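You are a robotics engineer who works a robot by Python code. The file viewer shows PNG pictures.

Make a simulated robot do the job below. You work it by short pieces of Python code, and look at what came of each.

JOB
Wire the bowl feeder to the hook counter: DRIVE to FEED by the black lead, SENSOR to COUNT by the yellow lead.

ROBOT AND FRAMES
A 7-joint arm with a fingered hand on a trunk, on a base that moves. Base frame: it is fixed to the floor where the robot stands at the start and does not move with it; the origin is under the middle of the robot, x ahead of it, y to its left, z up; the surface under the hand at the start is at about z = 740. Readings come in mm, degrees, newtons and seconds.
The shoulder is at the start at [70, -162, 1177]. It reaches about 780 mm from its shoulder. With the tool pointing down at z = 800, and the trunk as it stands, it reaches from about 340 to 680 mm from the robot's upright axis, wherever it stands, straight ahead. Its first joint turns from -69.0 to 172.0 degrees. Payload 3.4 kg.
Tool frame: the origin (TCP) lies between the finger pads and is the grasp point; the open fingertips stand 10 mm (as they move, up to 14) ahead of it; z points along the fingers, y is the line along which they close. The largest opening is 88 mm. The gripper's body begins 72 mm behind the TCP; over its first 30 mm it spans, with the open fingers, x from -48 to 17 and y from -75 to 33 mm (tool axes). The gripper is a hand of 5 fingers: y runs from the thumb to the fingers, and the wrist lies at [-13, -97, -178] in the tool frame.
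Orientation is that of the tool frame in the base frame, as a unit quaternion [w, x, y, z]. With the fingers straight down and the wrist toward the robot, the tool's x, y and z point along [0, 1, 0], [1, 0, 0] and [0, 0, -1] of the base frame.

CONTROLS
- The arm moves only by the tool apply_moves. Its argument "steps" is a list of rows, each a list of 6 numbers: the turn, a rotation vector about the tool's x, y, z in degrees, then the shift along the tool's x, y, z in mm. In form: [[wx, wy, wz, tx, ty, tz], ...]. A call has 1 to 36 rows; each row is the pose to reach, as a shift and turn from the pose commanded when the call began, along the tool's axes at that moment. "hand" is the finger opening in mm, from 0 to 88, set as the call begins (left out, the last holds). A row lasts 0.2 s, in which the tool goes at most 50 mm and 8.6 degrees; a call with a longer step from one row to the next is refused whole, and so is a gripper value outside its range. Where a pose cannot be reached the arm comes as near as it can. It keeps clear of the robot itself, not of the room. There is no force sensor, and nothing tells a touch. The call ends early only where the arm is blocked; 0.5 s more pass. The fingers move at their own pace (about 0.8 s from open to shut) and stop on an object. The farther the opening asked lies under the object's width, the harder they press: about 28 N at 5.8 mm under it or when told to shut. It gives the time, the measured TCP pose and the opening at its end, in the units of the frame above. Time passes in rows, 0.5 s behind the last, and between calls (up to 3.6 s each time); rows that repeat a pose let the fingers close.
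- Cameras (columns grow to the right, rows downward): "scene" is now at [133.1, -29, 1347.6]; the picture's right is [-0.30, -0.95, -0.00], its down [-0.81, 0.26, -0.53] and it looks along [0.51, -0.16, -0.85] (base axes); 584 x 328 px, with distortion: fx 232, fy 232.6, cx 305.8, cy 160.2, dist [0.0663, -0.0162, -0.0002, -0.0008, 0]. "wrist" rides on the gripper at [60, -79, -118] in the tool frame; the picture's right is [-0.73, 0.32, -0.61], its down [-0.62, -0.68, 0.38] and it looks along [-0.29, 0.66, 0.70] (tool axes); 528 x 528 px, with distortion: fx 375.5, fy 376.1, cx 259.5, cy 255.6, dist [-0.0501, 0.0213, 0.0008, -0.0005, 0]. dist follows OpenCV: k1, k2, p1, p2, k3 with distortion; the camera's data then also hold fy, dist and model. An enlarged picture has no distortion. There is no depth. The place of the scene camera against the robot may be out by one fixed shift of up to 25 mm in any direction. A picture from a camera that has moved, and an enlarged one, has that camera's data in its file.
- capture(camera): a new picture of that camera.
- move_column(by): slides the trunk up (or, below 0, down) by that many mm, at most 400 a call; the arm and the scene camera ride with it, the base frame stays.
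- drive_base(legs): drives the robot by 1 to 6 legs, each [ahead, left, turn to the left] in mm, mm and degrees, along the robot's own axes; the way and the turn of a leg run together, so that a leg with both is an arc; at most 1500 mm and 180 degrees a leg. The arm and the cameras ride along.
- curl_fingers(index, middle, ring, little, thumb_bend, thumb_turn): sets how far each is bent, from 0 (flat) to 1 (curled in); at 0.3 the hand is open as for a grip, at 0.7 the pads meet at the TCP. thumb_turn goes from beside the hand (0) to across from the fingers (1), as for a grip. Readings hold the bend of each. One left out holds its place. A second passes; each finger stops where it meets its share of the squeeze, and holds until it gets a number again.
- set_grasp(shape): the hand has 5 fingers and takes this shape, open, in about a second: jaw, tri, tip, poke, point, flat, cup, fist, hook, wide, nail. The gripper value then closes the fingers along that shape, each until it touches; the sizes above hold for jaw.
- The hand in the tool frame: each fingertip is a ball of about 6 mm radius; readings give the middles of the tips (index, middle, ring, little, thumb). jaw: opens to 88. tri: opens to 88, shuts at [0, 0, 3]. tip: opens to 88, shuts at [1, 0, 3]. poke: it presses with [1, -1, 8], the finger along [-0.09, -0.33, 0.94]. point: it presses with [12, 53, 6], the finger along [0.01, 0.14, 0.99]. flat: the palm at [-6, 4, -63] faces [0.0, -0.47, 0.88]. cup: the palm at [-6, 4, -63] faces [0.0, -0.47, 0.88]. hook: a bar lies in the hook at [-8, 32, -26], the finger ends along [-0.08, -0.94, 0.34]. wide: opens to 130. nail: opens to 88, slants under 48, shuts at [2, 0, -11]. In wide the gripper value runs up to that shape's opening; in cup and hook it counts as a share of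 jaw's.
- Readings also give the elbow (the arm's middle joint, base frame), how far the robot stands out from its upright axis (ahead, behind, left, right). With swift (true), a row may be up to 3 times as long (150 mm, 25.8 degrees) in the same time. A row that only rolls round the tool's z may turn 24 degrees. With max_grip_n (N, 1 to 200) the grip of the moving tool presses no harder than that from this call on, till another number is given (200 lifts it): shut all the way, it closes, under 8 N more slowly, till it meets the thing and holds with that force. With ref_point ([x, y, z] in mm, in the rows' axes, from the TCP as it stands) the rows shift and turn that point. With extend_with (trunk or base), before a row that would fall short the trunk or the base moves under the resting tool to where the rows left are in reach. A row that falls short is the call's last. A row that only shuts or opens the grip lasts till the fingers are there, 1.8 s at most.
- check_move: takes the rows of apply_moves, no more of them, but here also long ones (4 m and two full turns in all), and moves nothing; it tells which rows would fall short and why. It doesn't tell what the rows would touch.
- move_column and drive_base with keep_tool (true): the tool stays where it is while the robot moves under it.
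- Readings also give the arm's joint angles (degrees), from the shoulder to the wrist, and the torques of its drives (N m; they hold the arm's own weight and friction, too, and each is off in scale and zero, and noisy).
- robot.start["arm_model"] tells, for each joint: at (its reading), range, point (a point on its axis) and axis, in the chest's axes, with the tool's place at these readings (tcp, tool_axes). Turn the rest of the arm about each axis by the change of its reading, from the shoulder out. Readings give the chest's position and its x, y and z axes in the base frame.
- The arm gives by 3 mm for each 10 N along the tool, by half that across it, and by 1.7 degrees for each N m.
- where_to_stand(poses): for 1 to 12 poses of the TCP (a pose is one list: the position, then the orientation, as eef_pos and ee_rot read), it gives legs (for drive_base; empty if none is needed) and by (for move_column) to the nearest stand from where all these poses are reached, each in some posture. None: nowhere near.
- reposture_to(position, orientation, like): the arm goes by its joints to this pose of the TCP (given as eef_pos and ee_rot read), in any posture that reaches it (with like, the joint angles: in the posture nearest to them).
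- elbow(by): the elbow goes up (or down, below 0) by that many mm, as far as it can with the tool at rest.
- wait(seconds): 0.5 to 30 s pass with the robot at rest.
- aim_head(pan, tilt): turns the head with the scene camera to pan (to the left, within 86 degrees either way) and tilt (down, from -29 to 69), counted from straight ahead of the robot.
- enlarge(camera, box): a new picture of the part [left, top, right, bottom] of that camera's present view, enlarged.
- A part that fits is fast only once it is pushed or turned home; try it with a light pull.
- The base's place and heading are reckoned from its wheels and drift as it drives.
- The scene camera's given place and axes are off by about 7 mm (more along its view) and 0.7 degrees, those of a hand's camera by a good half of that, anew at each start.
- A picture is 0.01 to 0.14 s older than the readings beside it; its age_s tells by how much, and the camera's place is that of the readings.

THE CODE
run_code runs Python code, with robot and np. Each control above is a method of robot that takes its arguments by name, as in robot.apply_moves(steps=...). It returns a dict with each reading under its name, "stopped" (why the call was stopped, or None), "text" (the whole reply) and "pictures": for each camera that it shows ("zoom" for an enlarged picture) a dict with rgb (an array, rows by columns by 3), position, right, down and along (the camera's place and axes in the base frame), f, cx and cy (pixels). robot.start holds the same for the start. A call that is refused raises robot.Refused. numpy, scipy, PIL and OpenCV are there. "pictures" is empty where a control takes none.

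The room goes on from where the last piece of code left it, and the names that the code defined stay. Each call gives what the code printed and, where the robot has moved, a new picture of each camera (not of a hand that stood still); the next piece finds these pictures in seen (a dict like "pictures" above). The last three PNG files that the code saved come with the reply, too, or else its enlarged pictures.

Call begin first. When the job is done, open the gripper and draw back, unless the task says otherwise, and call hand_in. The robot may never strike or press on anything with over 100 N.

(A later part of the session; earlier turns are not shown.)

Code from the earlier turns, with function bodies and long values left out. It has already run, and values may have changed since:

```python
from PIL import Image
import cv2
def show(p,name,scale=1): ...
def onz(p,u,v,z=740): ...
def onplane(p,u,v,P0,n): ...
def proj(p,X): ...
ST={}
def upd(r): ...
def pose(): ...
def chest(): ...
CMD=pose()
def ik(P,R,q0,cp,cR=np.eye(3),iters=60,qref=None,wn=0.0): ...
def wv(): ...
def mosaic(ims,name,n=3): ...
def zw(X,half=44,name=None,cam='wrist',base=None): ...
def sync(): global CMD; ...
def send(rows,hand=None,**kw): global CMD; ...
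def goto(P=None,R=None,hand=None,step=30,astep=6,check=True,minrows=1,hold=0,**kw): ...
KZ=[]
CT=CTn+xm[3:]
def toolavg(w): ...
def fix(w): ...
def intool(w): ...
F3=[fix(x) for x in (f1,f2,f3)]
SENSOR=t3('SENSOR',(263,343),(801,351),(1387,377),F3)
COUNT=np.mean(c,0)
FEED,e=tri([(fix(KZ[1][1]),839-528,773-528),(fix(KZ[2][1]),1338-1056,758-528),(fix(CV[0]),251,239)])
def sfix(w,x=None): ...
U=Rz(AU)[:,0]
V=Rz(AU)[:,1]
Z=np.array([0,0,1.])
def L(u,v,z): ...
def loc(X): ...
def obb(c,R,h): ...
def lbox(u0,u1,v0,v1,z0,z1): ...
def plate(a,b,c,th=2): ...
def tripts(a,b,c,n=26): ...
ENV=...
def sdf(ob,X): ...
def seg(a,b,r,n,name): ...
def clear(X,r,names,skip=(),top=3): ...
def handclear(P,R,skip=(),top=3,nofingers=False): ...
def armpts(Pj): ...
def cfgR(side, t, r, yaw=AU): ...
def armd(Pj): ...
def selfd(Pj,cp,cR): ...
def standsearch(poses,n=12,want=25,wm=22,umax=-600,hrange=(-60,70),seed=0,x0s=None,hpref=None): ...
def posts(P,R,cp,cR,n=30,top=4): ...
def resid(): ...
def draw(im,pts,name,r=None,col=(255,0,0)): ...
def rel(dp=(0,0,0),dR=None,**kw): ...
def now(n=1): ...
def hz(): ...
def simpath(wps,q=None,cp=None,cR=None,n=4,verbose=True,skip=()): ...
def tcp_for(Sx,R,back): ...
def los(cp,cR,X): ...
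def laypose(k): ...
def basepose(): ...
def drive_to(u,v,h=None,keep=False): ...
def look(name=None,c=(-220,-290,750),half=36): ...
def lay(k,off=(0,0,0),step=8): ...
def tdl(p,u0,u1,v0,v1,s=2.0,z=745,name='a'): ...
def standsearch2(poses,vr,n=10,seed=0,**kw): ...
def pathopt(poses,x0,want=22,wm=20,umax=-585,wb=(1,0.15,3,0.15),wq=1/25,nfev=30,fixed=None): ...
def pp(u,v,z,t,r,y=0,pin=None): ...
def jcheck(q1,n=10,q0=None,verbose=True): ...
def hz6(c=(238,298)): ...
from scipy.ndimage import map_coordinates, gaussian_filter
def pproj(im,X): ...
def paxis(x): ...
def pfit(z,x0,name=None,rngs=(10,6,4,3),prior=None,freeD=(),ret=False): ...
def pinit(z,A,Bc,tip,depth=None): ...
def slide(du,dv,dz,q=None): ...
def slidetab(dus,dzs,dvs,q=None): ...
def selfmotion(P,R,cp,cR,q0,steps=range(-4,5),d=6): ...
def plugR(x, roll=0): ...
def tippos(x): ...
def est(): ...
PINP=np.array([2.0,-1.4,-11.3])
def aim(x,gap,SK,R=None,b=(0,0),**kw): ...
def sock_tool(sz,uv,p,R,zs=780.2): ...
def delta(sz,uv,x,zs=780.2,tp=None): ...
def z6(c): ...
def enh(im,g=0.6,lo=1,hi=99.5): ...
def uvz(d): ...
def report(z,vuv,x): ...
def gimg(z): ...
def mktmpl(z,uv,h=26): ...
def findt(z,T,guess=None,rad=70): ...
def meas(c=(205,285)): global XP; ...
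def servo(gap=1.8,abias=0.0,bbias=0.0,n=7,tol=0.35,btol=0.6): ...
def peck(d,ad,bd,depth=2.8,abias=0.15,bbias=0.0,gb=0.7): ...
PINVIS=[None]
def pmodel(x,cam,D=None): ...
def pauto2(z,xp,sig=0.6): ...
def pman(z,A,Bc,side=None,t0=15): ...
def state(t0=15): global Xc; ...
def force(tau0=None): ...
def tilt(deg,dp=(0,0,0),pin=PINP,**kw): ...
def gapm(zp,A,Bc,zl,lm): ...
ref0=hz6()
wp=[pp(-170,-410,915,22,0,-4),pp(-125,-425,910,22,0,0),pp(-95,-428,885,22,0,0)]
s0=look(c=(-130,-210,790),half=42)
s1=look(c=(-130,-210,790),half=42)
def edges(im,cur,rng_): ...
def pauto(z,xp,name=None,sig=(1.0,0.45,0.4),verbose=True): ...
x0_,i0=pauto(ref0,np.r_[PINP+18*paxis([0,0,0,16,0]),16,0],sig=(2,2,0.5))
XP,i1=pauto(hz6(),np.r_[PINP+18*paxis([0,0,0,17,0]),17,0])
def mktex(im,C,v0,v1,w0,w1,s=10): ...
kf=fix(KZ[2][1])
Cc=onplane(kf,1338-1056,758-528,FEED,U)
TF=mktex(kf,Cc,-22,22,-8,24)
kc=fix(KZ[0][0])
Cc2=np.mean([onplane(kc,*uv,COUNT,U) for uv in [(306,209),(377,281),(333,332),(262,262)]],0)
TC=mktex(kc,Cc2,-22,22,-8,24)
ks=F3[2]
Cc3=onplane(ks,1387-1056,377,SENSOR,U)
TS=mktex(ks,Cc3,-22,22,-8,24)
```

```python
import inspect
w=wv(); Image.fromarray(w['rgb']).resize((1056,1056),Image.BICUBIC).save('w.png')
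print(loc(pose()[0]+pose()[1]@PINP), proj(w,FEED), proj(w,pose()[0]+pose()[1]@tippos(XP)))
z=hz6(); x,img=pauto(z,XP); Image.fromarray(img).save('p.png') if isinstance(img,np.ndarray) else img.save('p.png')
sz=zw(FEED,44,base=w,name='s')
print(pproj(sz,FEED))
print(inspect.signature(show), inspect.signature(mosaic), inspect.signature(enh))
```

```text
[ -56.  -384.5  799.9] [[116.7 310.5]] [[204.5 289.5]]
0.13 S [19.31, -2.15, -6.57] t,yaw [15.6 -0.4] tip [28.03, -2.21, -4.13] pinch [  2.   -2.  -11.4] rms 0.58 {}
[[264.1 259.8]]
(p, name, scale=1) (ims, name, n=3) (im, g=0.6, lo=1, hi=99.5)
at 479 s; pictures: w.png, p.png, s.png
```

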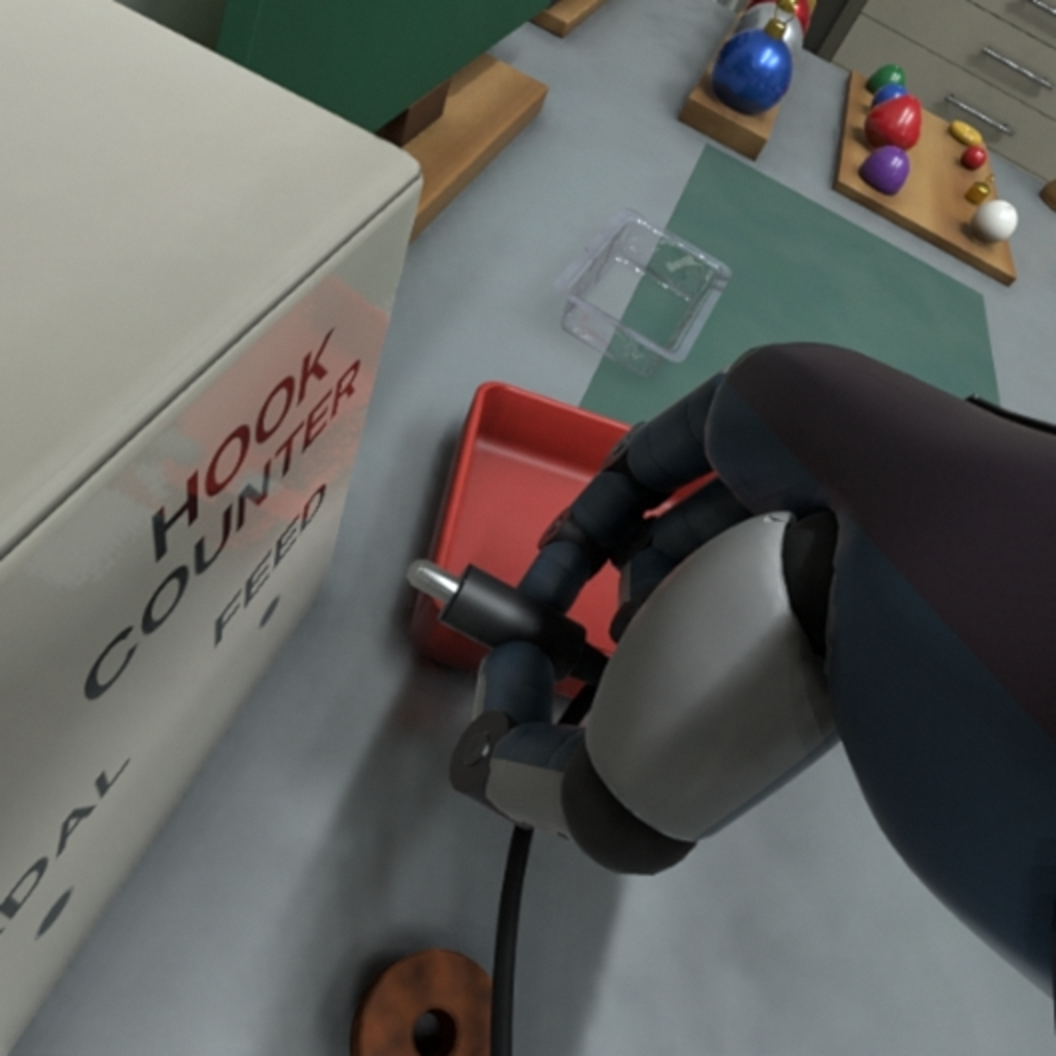

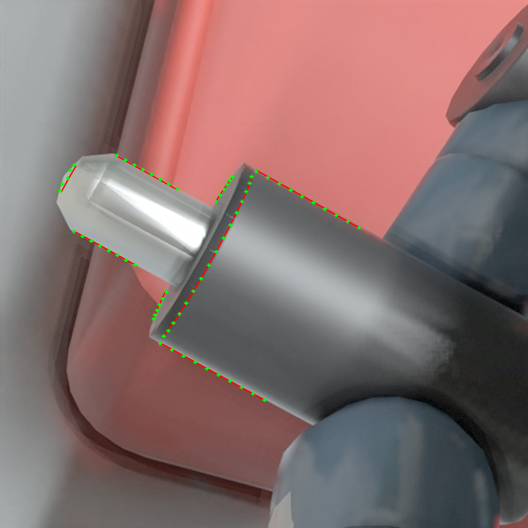

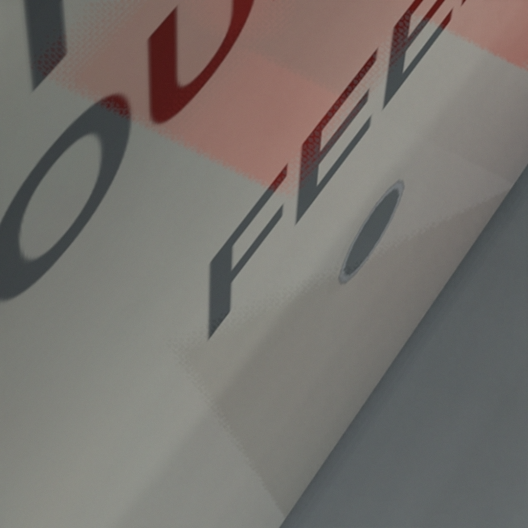

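```python
def sockfit(sz,uv0,rad=60,name=None):
    # centroid of the dark hole near uv0
    g=cv2.GaussianBlur(sz['rgb'].astype(np.float32),(0,0),1.0)
    u0,v0=map(int,uv0); c0=np.median(g[v0-1:v0+2,u0-1:u0+2].reshape(-1,3),0)
    yy,xx=np.mgrid[:g.shape[0],:g.shape[1]]; near=np.hypot(xx-u0,yy-v0)<rad
    bg=np.median(g[near],0); t=((g-bg)@(c0-bg))/np.dot(c0-bg,c0-bg)
    m=((t>0.5)&near).astype(np.uint8); n,lab=cv2.connectedComponents(m); mm=lab==lab[v0,u0]
    c=np.array([xx[mm].mean(),yy[mm].mean()]); C=np.cov(np.c_[xx[mm],yy[mm]].T); ev,evec=np.linalg.eigh(C)
    return c,4*np.sqrt(ev),evec[:,1]
c,ax,dirn=sockfit(sz,(372,232)); print(c,ax,dirn)
print(loc(onz(sz,*c,780.2)), loc(sz['position']))
S1=(dict(sz),c)
print(loc(FEED))
d=delta(sz,c,x)
```

```text
[370.7 232.3] [ 20.4 103.1] [-0.5  0.9]
[  -6.3 -375.7  780.2] [ -37.2 -307.4  921.4]
[  -1.5 -370.7  779.9]
socket [  -6.4 -373.6  780.2] tip->socket [ 22.   10.1 -22.5] off [0.5 0.7 0.6] chest z 1262.5
at 479 s; pictures: none, as the robot has not moved
```

```python
XP=x
TAU_F0=np.array(ST['joint torques'])
rel(d-U*9+Z*0,step=8,hold=1)
w=wv(); z=hz6(); x,img=pauto(z,XP); Image.fromarray(img).save('p.png') if isinstance(img,np.ndarray) else img.save('p.png')
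FEED2=L(-6.4,-374,780.2)
sz=zw(FEED2,44,base=w,name='s'); print(pproj(sz,FEED2))
Image.fromarray(w['rgb']).resize((1056,1056),Image.BICUBIC).save('w.png')
print(ST['joint angles'],ST['joint torques'])
```

```text
0.101 S [18.96, -1.47, -6.17] t,yaw [19.3  2.5] tip [27.5, -1.07, -3.17] pinch [  2.   -2.3 -12.1] rms 0.74 {}
[[262.3 260.8]]
[56.2, 51.5, -119.3, 46.4, -116.4, 53.0, -16.0] [9.29, 4.82, 3.18, -2.86, -0.41, 0.43, -0.11]
at 481 s; pictures: scene, wrist, p.png, s.png, w.png
```

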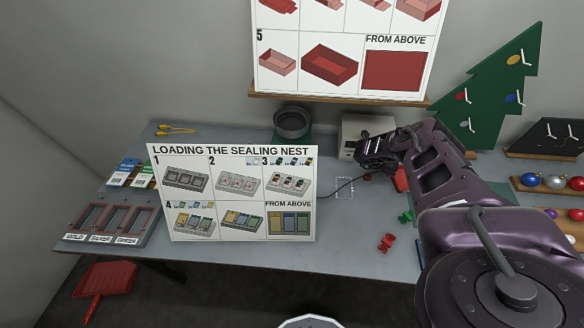

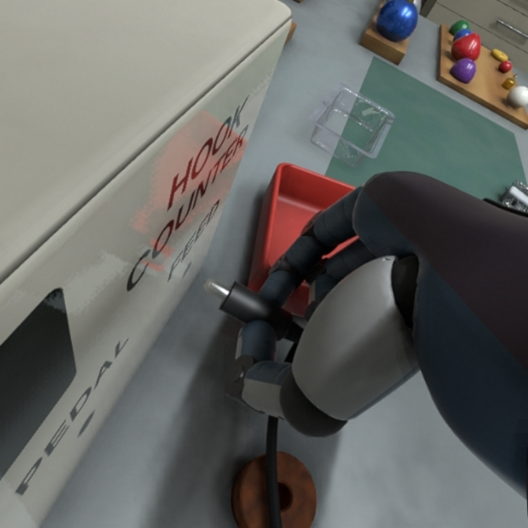

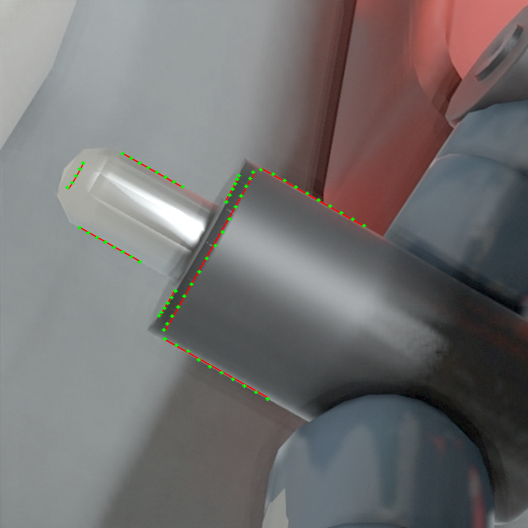

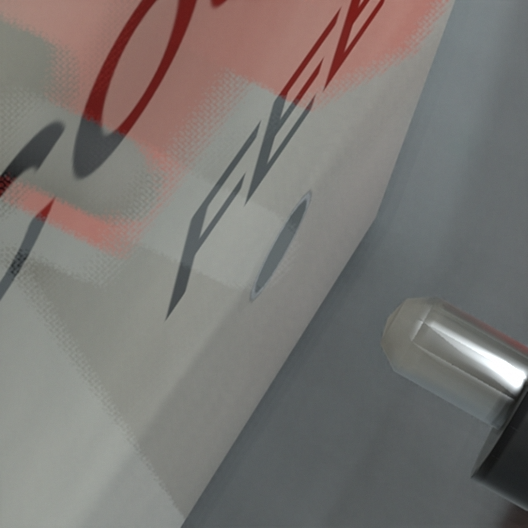

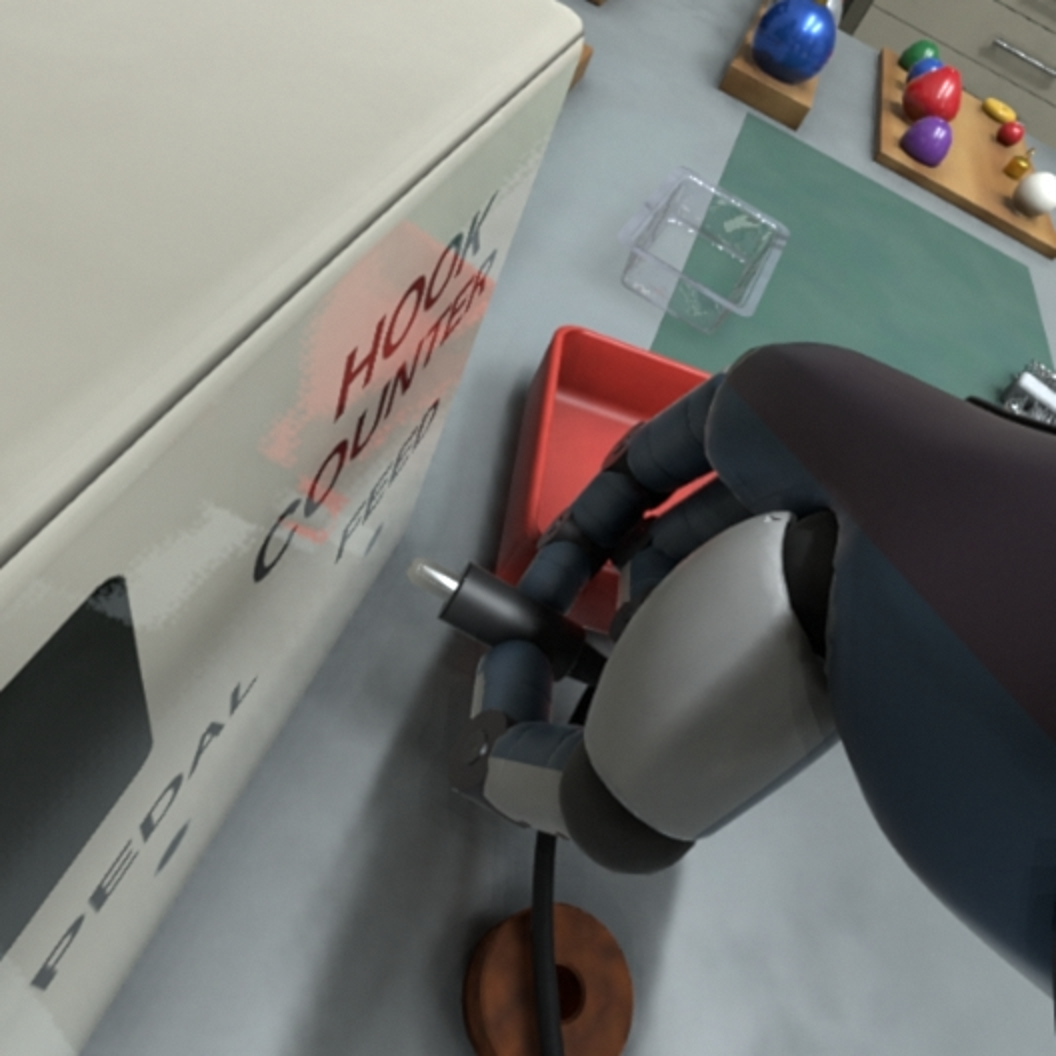

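```python
def ptrack(z,xp,rngs=(7,4,3,3),sig=(0.5,0.35,0.3,1.5,3.0)):
    pin0=xp[:3]-18*paxis(xp)
    pr=lambda x: np.r_[(x[:3]-18*paxis(x)-pin0),x[3]-xp[3],x[4]-xp[4]]/np.array(sig)
    return pfit(z,xp.copy(),rngs=rngs,prior=pr)
def sv(img,name):
    (Image.fromarray(img) if isinstance(img,np.ndarray) else img).save(name+'.png')
x,img=ptrack(z,XP); sv(img,'p')
c,ax,dirn=sockfit(sz,(281,245),75); print(c,ax)
d=delta(sz,c,x)
S2=(dict(sz),c)
print(loc(onz(sz,*c,780.2)),loc(sz['position']))
p,R=toolavg(sz); print('plug axis',uvz(R@paxis(x)), np.degrees(np.arcsin((R@paxis(x))@V)), np.degrees(np.arcsin((R@paxis(x))[2])))
```

```text
S [18.94, -1.46, -6.14] t,yaw [19.2  2.6] tip [27.49, -1.06, -3.17] pinch [  2.   -2.3 -12. ] rms 0.75 {}
[280.9 244.9] [ 13.8 108.5]
socket [  -6.3 -374.2  780.2] tip->socket [ 8.8 -0.2  1.8] off [ 0.9  1.5 -0.1] chest z 1262.5
[  -6.8 -375.7  780.2] [ -24.3 -296.7  897.1]
plug axis [ 1. -0.  0.] -2.4705054063072365 1.0370567714152585
at 481 s; pictures: p.png
```

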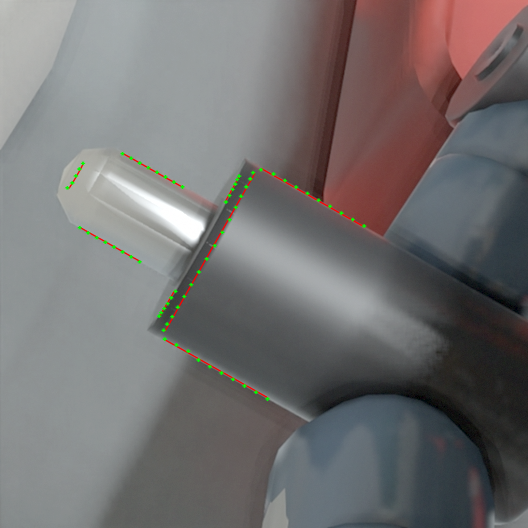

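```python
x,img=pfit(z,XP.copy(),rngs=(5,3,2),prior=lambda x:np.r_[(x[:3]-18*paxis(x)-(XP[:3]-18*paxis(XP))),x[3]-XP[3],x[4]-XP[4]]/np.array((0.1,0.1,0.1,0.4,1.0))); sv(img,'p')
d=delta(sz,c,x); d0=delta(sz,c,XP)
```

```text
S [19.47, -1.82, -6.54] t,yaw [15.9  0.4] tip [28.18, -1.75, -4.07] pinch [  2.2  -2.  -11.5] rms 0.53 {}
socket [  -6.3 -374.2  780.2] tip->socket [ 8.4 -0.9  0.7] off [ 0.9  1.5 -0.1] chest z 1262.5
socket [  -6.3 -374.2  780.2] tip->socket [ 8.6 -1.3  0.7] off [ 0.9  1.5 -0.1] chest z 1262.5
at 481 s; pictures: p.png
```

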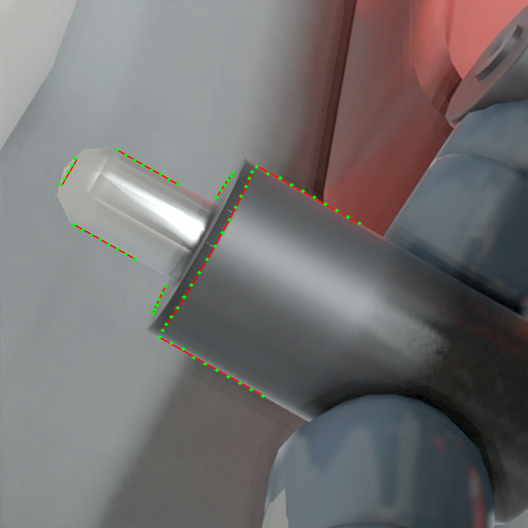

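```python
XP=x
def trk(z,xp,s=(0.12,0.15,0.12,0.5,1.5),rngs=(6,3,2)):
    return pfit(z,xp.copy(),rngs=rngs,prior=lambda x:np.r_[(x[:3]-18*paxis(x)-(xp[:3]-18*paxis(xp))),x[3]-xp[3],x[4]-xp[4]]/np.array(s))
tilt(-2,d-3.2*U,pin=tippos(XP),step=3,hold=1)
z=hz6((222,290)); x,img=trk(z,XP); sv(img,'p'); show(z,'s')
print(pproj(z,FEED2))
```

```text
S [19.48, -1.82, -6.57] t,yaw [16.   0.7] tip [28.19, -1.72, -4.08] pinch [  2.2  -2.  -11.5] rms 0.43 {}
[[103.7 232.1]]
at 482 s; pictures: scene, wrist, p.png, s.png
```

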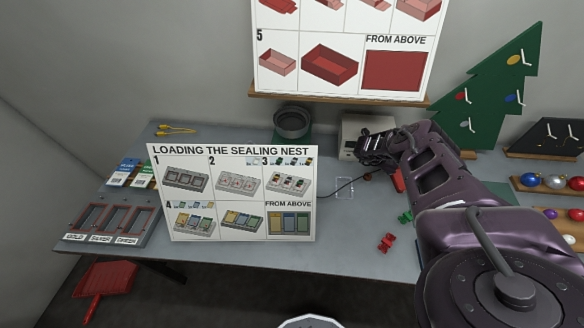

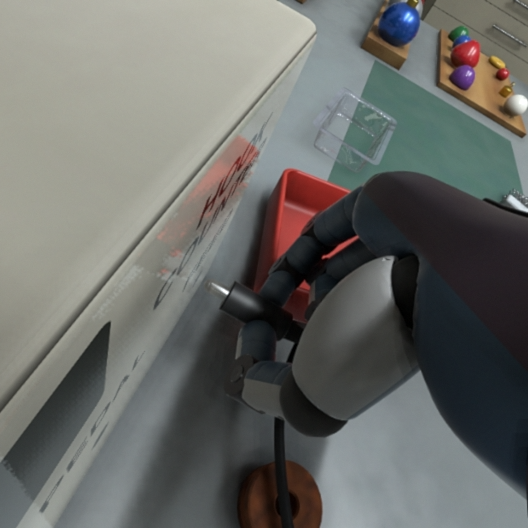

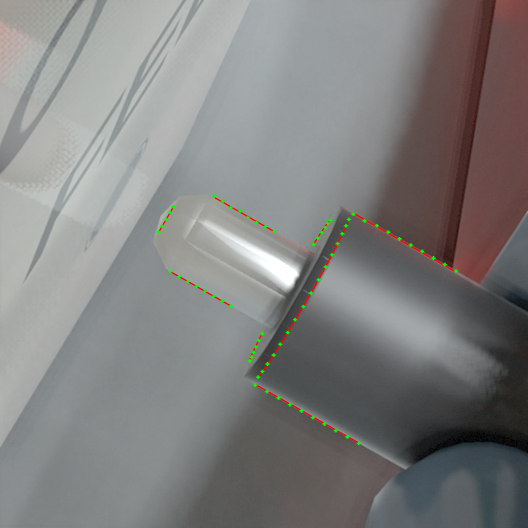

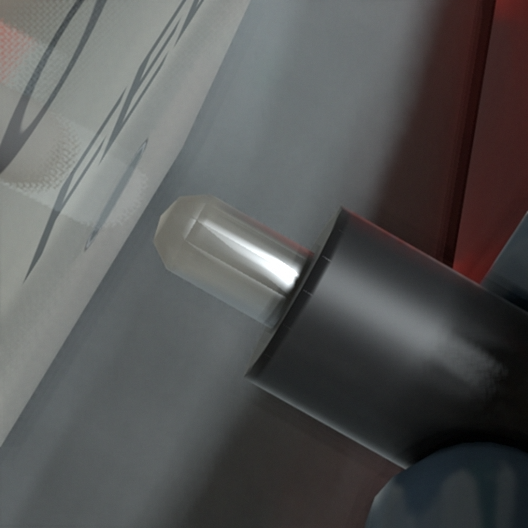

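```python
XP=x
def crop(z,c,h=70,s=6,name='c',g=None):
    im=z['rgb'] if g is None else enh(z['rgb'],g)
    a=np.array(im)[max(c[1]-h,0):c[1]+h,max(c[0]-h,0):c[0]+h]
    a=cv2.resize(a,None,fx=s,fy=s,interpolation=cv2.INTER_CUBIC).astype(np.float32)
    lo,hi=np.percentile(a,0.5),np.percentile(a,99.5); a=np.clip((a-lo)/(hi-lo)*255,0,255).astype(np.uint8)
    x0,y0=max(c[0]-h,0),max(c[1]-h,0)
    for xx in range((x0//20+1)*20,c[0]+h,20):
        X=int((xx-x0+0.5)*s); cv2.line(a,(X,0),(X,10),(255,255,0),1); cv2.putText(a,str(xx),(X+2,22),0,0.45,(255,255,0))
    for yy in range((y0//20+1)*20,c[1]+h,20):
        Y=int((yy-y0+0.5)*s); cv2.line(a,(0,Y),(10,Y),(255,255,0),1); cv2.putText(a,str(yy),(12,Y+4),0,0.45,(255,255,0))
    if name: sv(a,name)
    return a
crop(z,(117,195));
d=delta(z,(116.5,194.5),x)
p,R=toolavg(z); los=R@(tippos(x)-np.array([60,-79,-118.])); los/=np.linalg.norm(los)
bd=los-U*(los@U); bd/=np.linalg.norm(bd); ad=np.cross(U,bd); print(uvz(ad),uvz(bd),d@ad,d@bd)
print('plug axis',np.degrees(np.arcsin((R@paxis(x))@V)), np.degrees(np.arcsin((R@paxis(x))[2])))
TAU0=np.array(ST['joint torques']); print(TAU0)
```

```text
socket [  -5.8 -374.9  780.2] tip->socket [ 3.5 -0.2 -0.5] off [1.3 1.  0.4] chest z 1262.5
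[-0.   0.8 -0.5] [ 0.  -0.5 -0.8] 0.08269400248368787 0.5279724980080207
plug axis -0.5712193183617843 2.3121128106582014
[ 9.6  4.5  2.8 -3.1 -0.4  0.4 -0.1]
at 482 s; pictures: c.png
```

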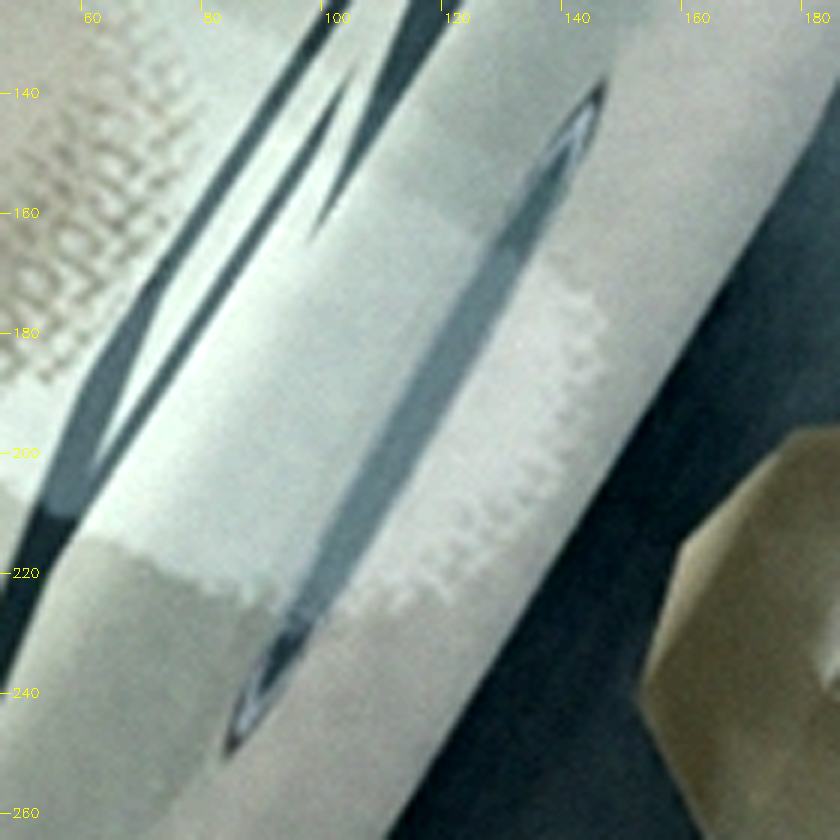

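```python
d=delta(z,(115.6,194.3),x)
Z_before=z
peck(d,ad,bd,depth=2.8,abias=0.0)
z=hz6((222,290)); show(z,'s'); force(); print('off',uvz(pose()[0]-CMD[0]))
```

```text
socket [  -5.7 -374.9  780.2] tip->socket [ 3.5 -0.2 -0.5] off [1.3 1.  0.4] chest z 1262.5
force on world uvz [3.5 1.9 0. ] res [0.08, 0.7, 0.63, -0.55, 0.12, -0.03, -0.08]
off [ 0.9 -0.8  0.4]
at 484 s; pictures: scene, wrist, s.png
```

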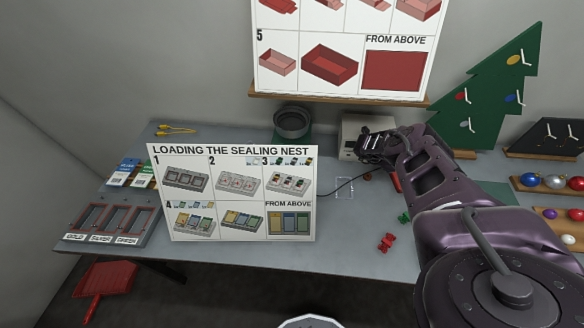

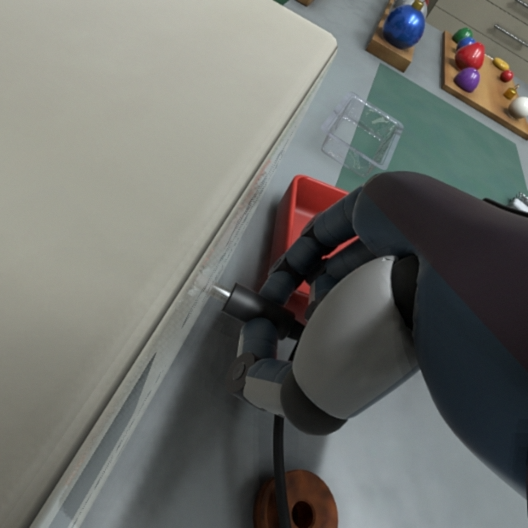

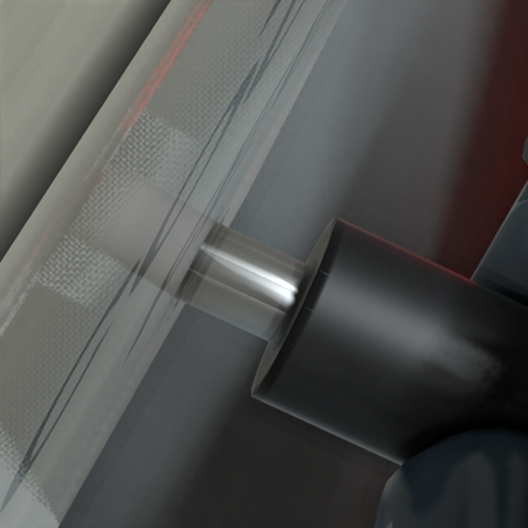

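```python
PINVIS[0]=0
x,img=pauto(z,XP); sv(img,'p')
def pax(z,x):
    p,R=toolavg(z); a=R@paxis(x); S=p+R@x[:3]
    print('axis yaw(left+) %.1f pitch(up+) %.1f'%(np.degrees(np.arcsin(a@V)),np.degrees(np.arcsin(a[2]))),'shoulder',loc(S),'tip',loc(p+R@tippos(x)),'pinch',loc(p+R@(x[:3]-18*paxis(x))))
    return a
pax(z,x); crop(z,(200,262),80,5);
```

```text
0.126 S [18.08, -1.76, -5.33] t,yaw [21.7 -1. ] tip [26.49, -1.92, -1.98] pinch [  1.4  -1.4 -12. ] rms 0.77 {}
axis yaw(left+) 1.0 pitch(up+) -3.3 shoulder [ -13.3 -375.6  778.3] tip [  -4.3 -375.4  777.8] pinch [ -31.3 -375.9  779.3]
at 484 s; pictures: p.png, c.png
```

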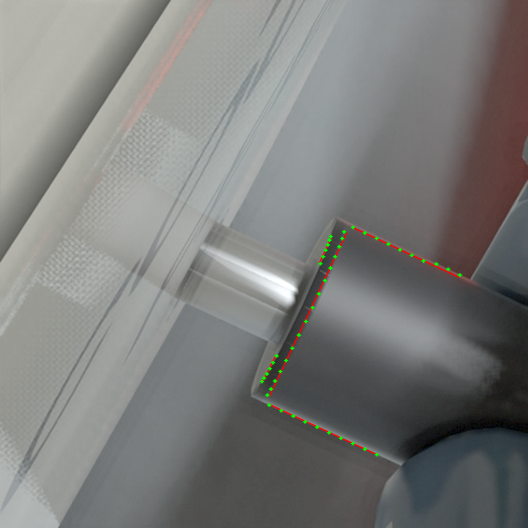

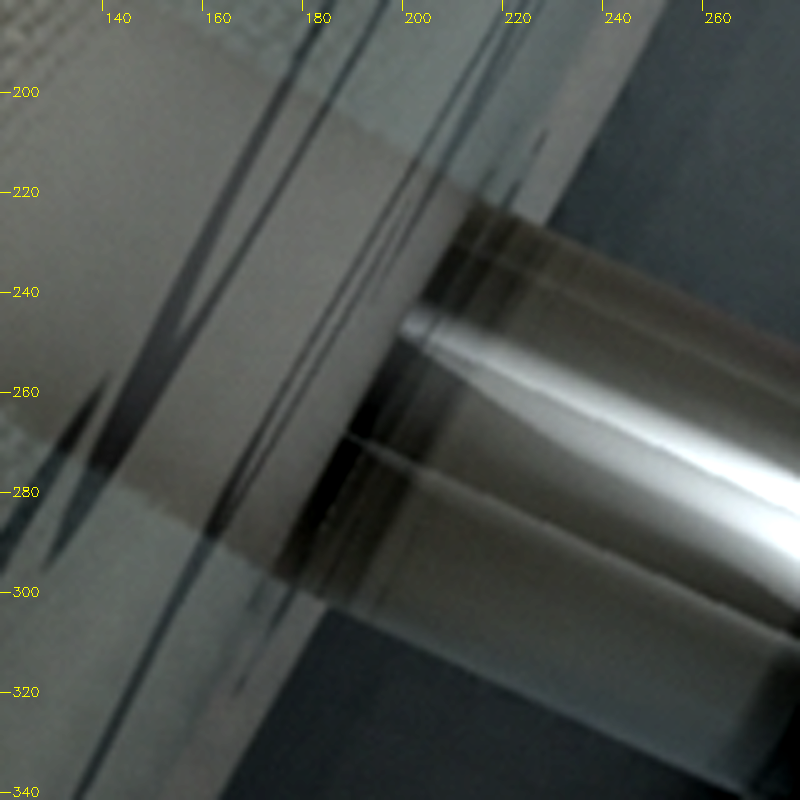

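```python
x0=XP.copy(); pin0=XP[:3]-18*paxis(XP); x0[4]-=3; x0[:3]=pin0+18*paxis(x0)
x,img=trk(z,x0,s=(0.2,0.3,0.2,0.8,2.0),rngs=(6,3,2)); sv(img,'p'); a=pax(z,x)
```

```text
S [19.01, -2.6, -6.36] t,yaw [17.  -3.7] tip [27.66, -3.17, -3.72] pinch [  1.8  -1.4 -11.6] rms 0.56 {}
axis yaw(left+) 3.7 pitch(up+) 1.4 shoulder [ -12.8 -374.7  779.6] tip [  -3.7 -374.2  779.8] pinch [ -30.7 -375.9  779.1]
at 484 s; pictures: p.png
```

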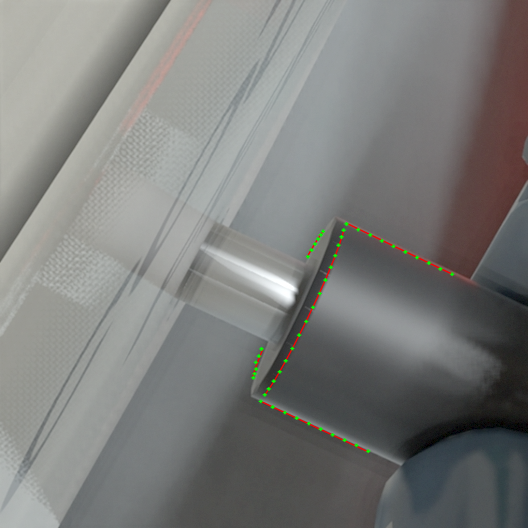

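```python
XP=x
rel(1.6*V+0.5*Z+1.5*U,step=1.0,hold=1,hand=0,max_grip_n=22)
z=hz6((222,290)); force(); print('off',uvz(pose()[0]-CMD[0]))
x,img=trk(z,XP,s=(0.2,0.3,0.2,0.8,3.0),rngs=(12,6,3,2)); sv(img,'p'); a=pax(z,x)
```

```text
force on world uvz [ 5.6 -0.5 -1.6] res [0.08, 0.26, 0.62, -0.9, 0.15, -0.02, -0.09]
off [ 0.6  0.4 -0.8]
S [18.25, -1.23, -6.19] t,yaw [18.2  0.2] tip [26.86, -1.2, -3.36] pinch [  1.2  -1.3 -11.8] rms 0.67 {}
axis yaw(left+) -0.2 pitch(up+) 0.2 shoulder [ -12.4 -374.2  778.8] tip [  -3.3 -374.3  778.8] pinch [ -30.4 -374.2  778.7]
at 485 s; pictures: scene, wrist, p.png
```

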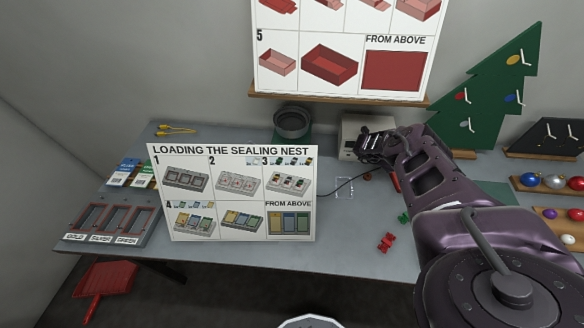

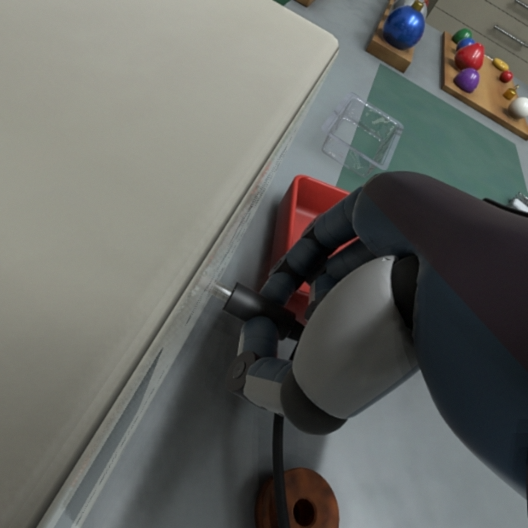

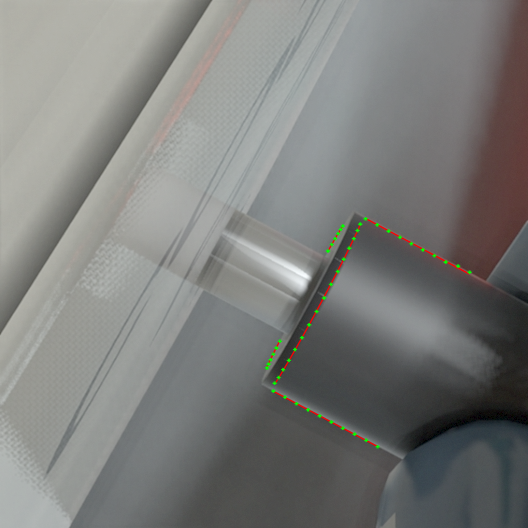

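```python
XP=x
ims=[]
for k in range(2):
    rel(2.5*U+(0.4*Z if k==0 else 0),step=1.0,hold=1,hand=0,max_grip_n=24)
    z=hz6((238,298)); F=force(); print('off',uvz(pose()[0]-CMD[0]),'pinch',loc(pose()[0]+pose()[1]@PINP)); ims.append(enh(z['rgb']))
    if F[0]>20: break
mosaic(ims,'m',2)
```

```text
force on world uvz [ 7.8  1.  -0.9] res [-0.06, 0.54, 0.75, -0.46, 0.08, -0.02, -0.1]
off [-0.7  0.6  1.3] pinch [ -28.1 -373.8  780.8]
force on world uvz [11.2 -0.  -1.1] res [0.05, -0.12, 0.37, -0.85, 0.12, -0.02, -0.15]
off [-1.2 -0.5 -0.8] pinch [ -26.2 -374.9  778.6]
at 487 s; pictures: scene, wrist, m.png
```

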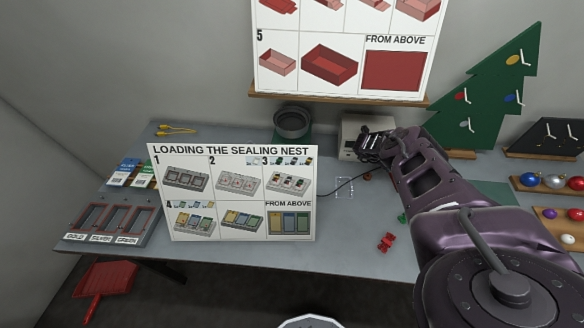

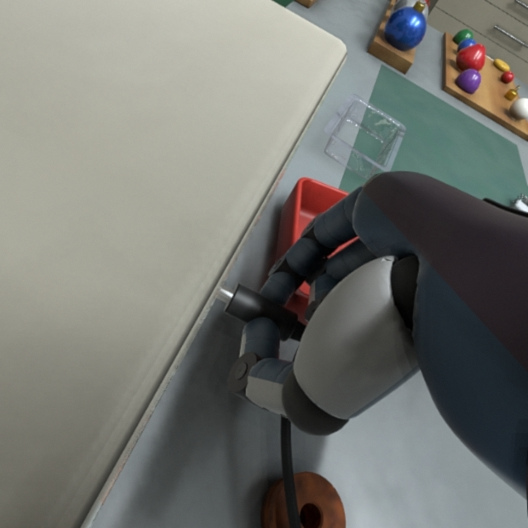

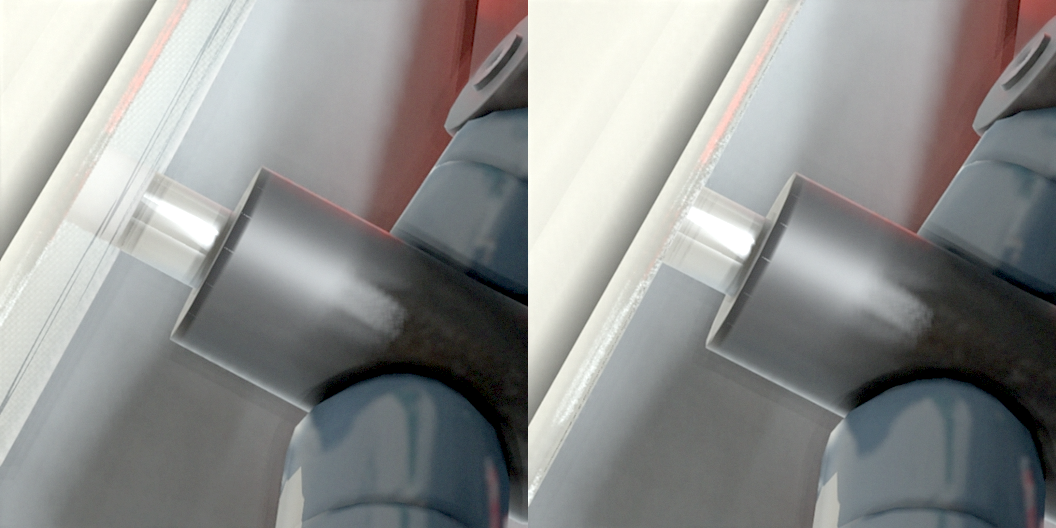

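```python
ims=[]
for k in range(2):
    rel(2.5*U+(0.4*V if k==0 else 0),step=1.0,hold=1,hand=0,max_grip_n=24)
    z=hz6((238,298)); F=force(); print('off',uvz(pose()[0]-CMD[0]),'pinch',loc(pose()[0]+pose()[1]@PINP)); ims.append(enh(z['rgb']))
    if F[0]>20: break
mosaic(ims,'m',2)
```

```text
force on world uvz [10.   0.5  0.3] res [0.08, -0.19, 0.19, -0.82, 0.11, -0.02, -0.15]
off [-0.8 -0.8  1.5] pinch [ -23.3 -374.7  780.9]
force on world uvz [14.7 -0.2  2.8] res [0.29, 0.16, -0.32, -0.54, 0.1, -0.02, -0.16]
off [-0.9 -1.1  0.7] pinch [ -20.8 -375.1  780.2]
at 489 s; pictures: scene, wrist, m.png
```

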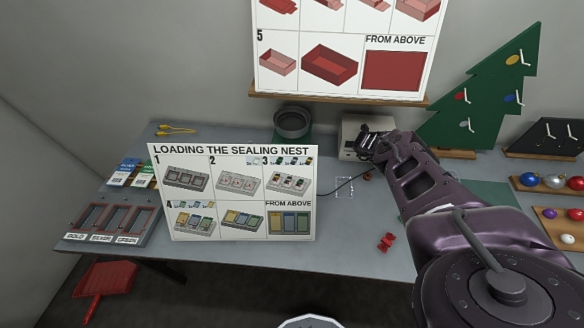

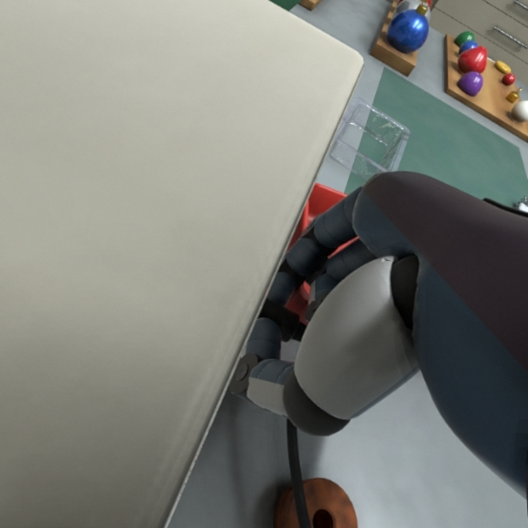

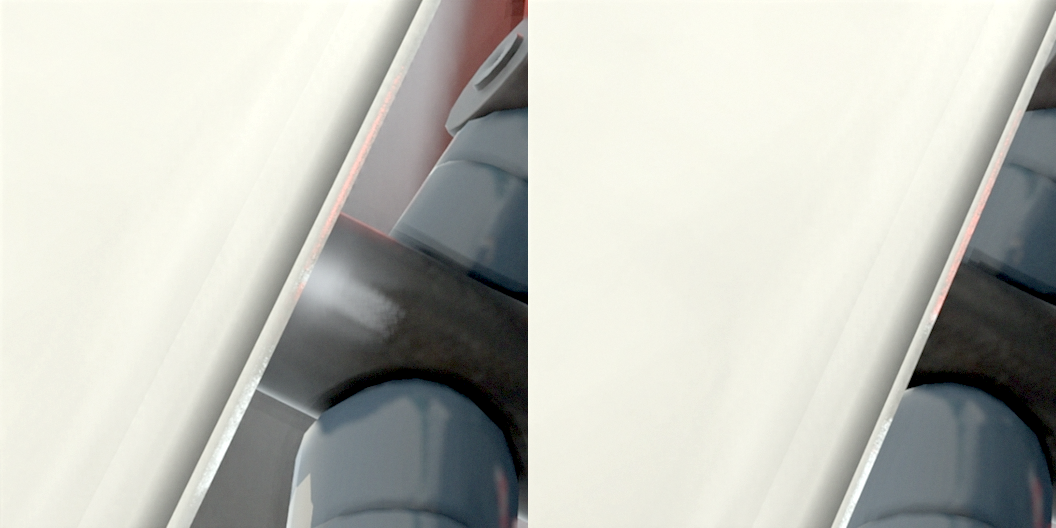

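```python
rel(2.0*U+0.5*V,step=1.0,hold=2,hand=0,max_grip_n=24)
F=force(); print('off',uvz(pose()[0]-CMD[0]),'pinch',loc(pose()[0]+pose()[1]@PINP))
z1=hz6((260,310))
rel(-5.0*U,step=1.5,hold=1)
F=force(); print('off',uvz(pose()[0]-CMD[0]),'pinch',loc(pose()[0]+pose()[1]@PINP))
z2=hz6((260,310)); mosaic([enh(z1['rgb']),enh(z2['rgb'])],'m',2)
```

```text
force on world uvz [17.  -1.3  0.1] res [0.09, -0.39, -0.03, -0.99, 0.12, -0.02, -0.24]
off [-2.6 -0.8 -0.3] pinch [ -20.6 -374.2  779.2]
force on world uvz [3.7 2.9 1.4] res [0.35, 0.98, 0.06, -0.31, 0.13, -0.03, -0.03]
off [0.7 0.6 0.6] pinch [ -22.3 -372.9  780.1]
at 491 s; pictures: scene, wrist, m.png
```

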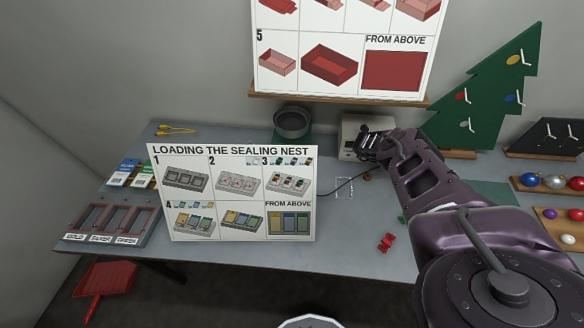

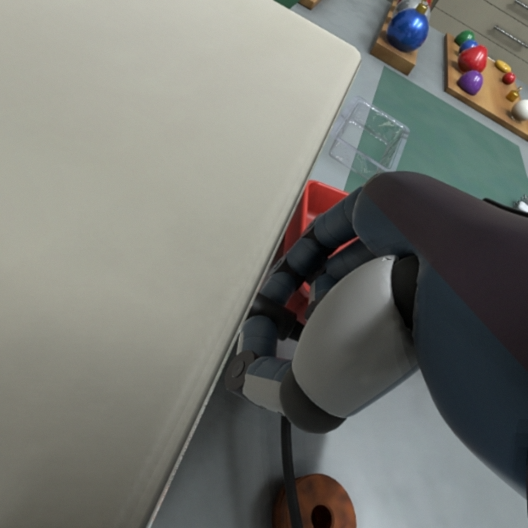

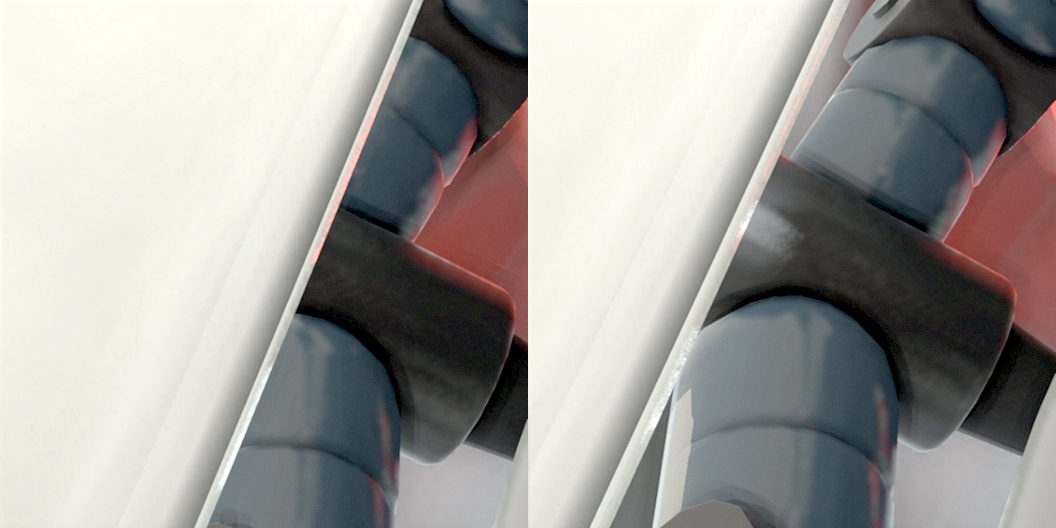

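```python
rel(-1.0*U,step=1.0,hold=1)
send([[0]*6]*4,hand=24,max_grip_n=14)
print(ST['joint angles'])
rel(20*Z-3*U,step=6); rel(-8*U,step=6)
w=wv(); sz=zw(L(-12,-374.5,780),44,base=w); sv(enh(sz['rgb']),'s'); print(loc(sz['position']))
```

```text
[54.0, 46.8, -116.0, 32.9, -108.7, 52.0, -28.9]
[ -13.  -295.2  919.9]
at 496 s; pictures: scene, wrist, s.png
```

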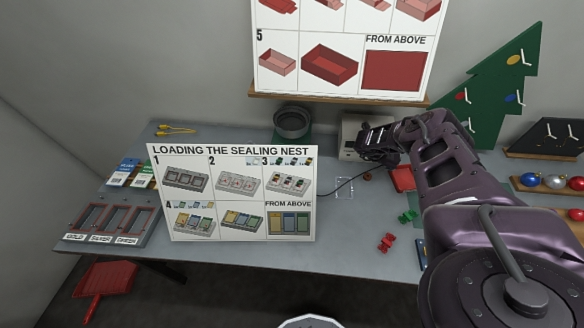

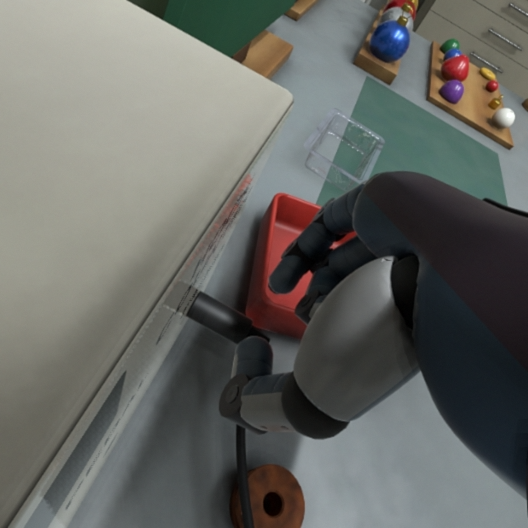

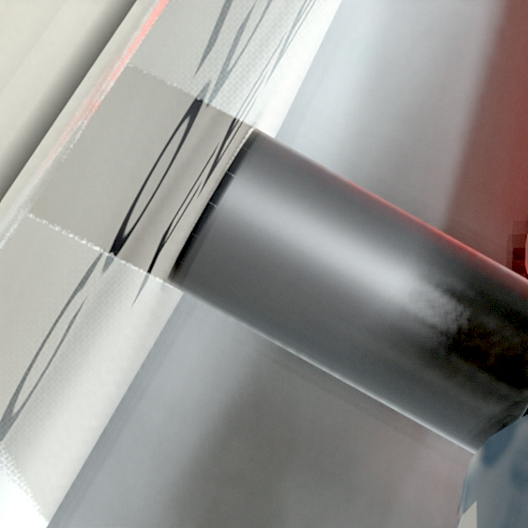

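```python
print(ENV)
print(basepose(), ST['chest position'])
```

```text
{'table': ('b', array([461.6, 149.7, 720. ]), array([[ 1. , -0.1,  0. ],
       [ 0.1,  1. ,  0. ],
       [ 0. ,  0. ,  1. ]]), array([278.5, 850. ,  20. ])), 'wall': ('b', array([ 767.8,  438.7, 1250. ]), array([[ 1. , -0.1,  0. ],
       [ 0.1,  1. ,  0. ],
       [ 0. ,  0. ,  1. ]]), array([  67.5, 2000. , 1250. ])), 'feeder': ('b', array([604.8, 379.7, 777. ]), array([[ 1. , -0.1,  0. ],
       [ 0.1,  1. ,  0. ],
       [ 0. ,  0. ,  1. ]]), array([62.5, 68. , 37. ])), 'bowl': ('c', array([604.3, 379.6,   0. ]), 64, 822, 885), 'counter': ('b', array([652.6, 114.3, 802.5]), array([[ 1. , -0.1,  0. ],
       [ 0.1,  1. ,  0. ],
       [ 0. ,  0. ,  1. ]]), array([70. , 96.5, 62.5])), 'shelf': ('b', array([ 617.2,  237.9, 1063. ]), array([[ 1. , -0.1,  0. ],
       [ 0.1,  1. ,  0. ],
       [ 0. ,  0. ,  1. ]]), array([111.5, 232. ,   8. ])), 'big': ('b', array([ 583.9,  233.9, 1203.5]), array([[-0.1,  0.5,  0.9],
       [ 1. ,  0.1,  0.1],
       [ 0. ,  0.9, -0.5]]), array([217. , 149.9,   2. ])), 'brL': ('b', array([ 684.3,  456.4, 1002.5]), array([[ 1. , -0.1,  0. ],
       [ 0.1,  1. ,  0. ],
       [ 0. ,  0. ,  1. ]]), array([12.5, 10. , 52.5])), 'brR': ('b', array([ 745.9,   49.1, 1002.5]), array([[ 1. , -0.1,  0. ],
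       [ 0.1,  1. ,  0. ],
       [ 0. ,  0. ,  1. ]]), array([12.5, 10. , 52.5])), 'poster': ('b', array([273.6, 429.1, 872.5]), array([[-0.2, -0.5, -0.8],
       [ 1. , -0.1, -0.2],
       [ 0. , -0.9,  0.5]]), array([206.4, 153.6,   2. ])), 'gusset': ('p', array([[406.3, 331.4, 745. ],
       [405.3, 331.2, 754.8],
       [404.4, 330.9, 764.6],
       ...,
       [242.7, 291.7, 745. ],
       [241.8, 291.5, 754.8],
       [236.2, 290.1, 745. ]], shape=(378, 3))), 'tree': ('b', array([ 719.1, -175.5,  980. ]), array([[ 1. , -0.1,  0. ],
       [ 0.1,  1. ,  0. ],
       [ 0. ,  0. ,  1. ]]), array([ 72.5, 190. , 240. ])), 'scrap': ('b', array([550.9, -49.2, 753. ]), array([[ 1. , -0.1,  0. ],
       [ 0.1,  1. ,  0. ],
       [ 0. ,  0. ,  1. ]]), array([55., 50., 13.])), 'gold': ('b', array([486.8, 360.8, 747. ]), array([[ 1. , -0.1,  0. ],
       [ 0.1,  1. ,  0. ],
       [ 0. ,  0. ,  1. ]]), array([35., 20.,  7.])), 'tray': ('b', array([448.6, 152.3, 751. ]), array([[ 1. , -0.1,  0. ],
       [ 0.1,  1. ,  0. ],
       [ 0. ,  0. ,  1. ]]), array([44. , 32.5, 11. ])), 'spool': ('b', array([519.1,  77. , 747.5]), array([[ 1. , -0.1,  0. ],
       [ 0.1,  1. ,  0. ],
       [ 0. ,  0. ,  1. ]]), array([17.5, 17.5,  7.5])), 'strt': ('b', array([ 315.4, -204.2,  750. ]), array([[ 1. , -0.1,  0. ],
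       [ 0.1,  1. ,  0. ],
       [ 0. ,  0. ,  1. ]]), array([ 61., 132.,  10.])), 'knob': ('b', array([ 281.9, -110.1,  768.5]), array([[ 1. , -0.1,  0. ],
       [ 0.1,  1. ,  0. ],
       [ 0. ,  0. ,  1. ]]), array([20. , 20. , 28.5])), 'green': ('b', array([396.8, -57.3, 747.5]), array([[ 1. , -0.1,  0. ],
       [ 0.1,  1. ,  0. ],
       [ 0. ,  0. ,  1. ]]), array([23.5, 33. ,  7.5]))}
(np.float64(-704.4155850990842), np.float64(-180.1454532016973), np.float64(39.756468624452104)) [-131.6, 120.5, 1262.8]
at 496 s; pictures: none, as the robot has not moved
```

```python
rel(25*Z-20*U,step=15)
P,R=pp(-110,-345,850,20,0,0)
print(handclear(P,R,top=3)); q,e=ik(P,R,ST['joint angles'],*chest()); print(q,e); print(jcheck(q,n=4))
```

```text
[(62.4, 'shelf', 'cam'), (70.1, 'poster', 'wrist'), (80.2, 'big', 'cam')]
[  70.8   67.8 -121.7   87.7 -129.6   73.3    0.6] 4.559666143680756e-06
0.0 [ -55.1 -371.5  814.9] (47.3, 'counter', 'thumb') 160
0.2 [ -68.4 -365.6  819.1] (59.4, 'shelf', 'fore') 162
0.5 [ -81.6 -359.4  824.5] (68.2, 'shelf', 'fore') 163
0.8 [ -94.8 -353.1  830.9] (65.6, 'shelf', 'cam') 164
1.0 [-107.9 -346.5  838.5] (62.4, 'shelf', 'cam') 164
(47.3, 'counter', 'thumb')
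at 497 s; pictures: scene, wrist
```

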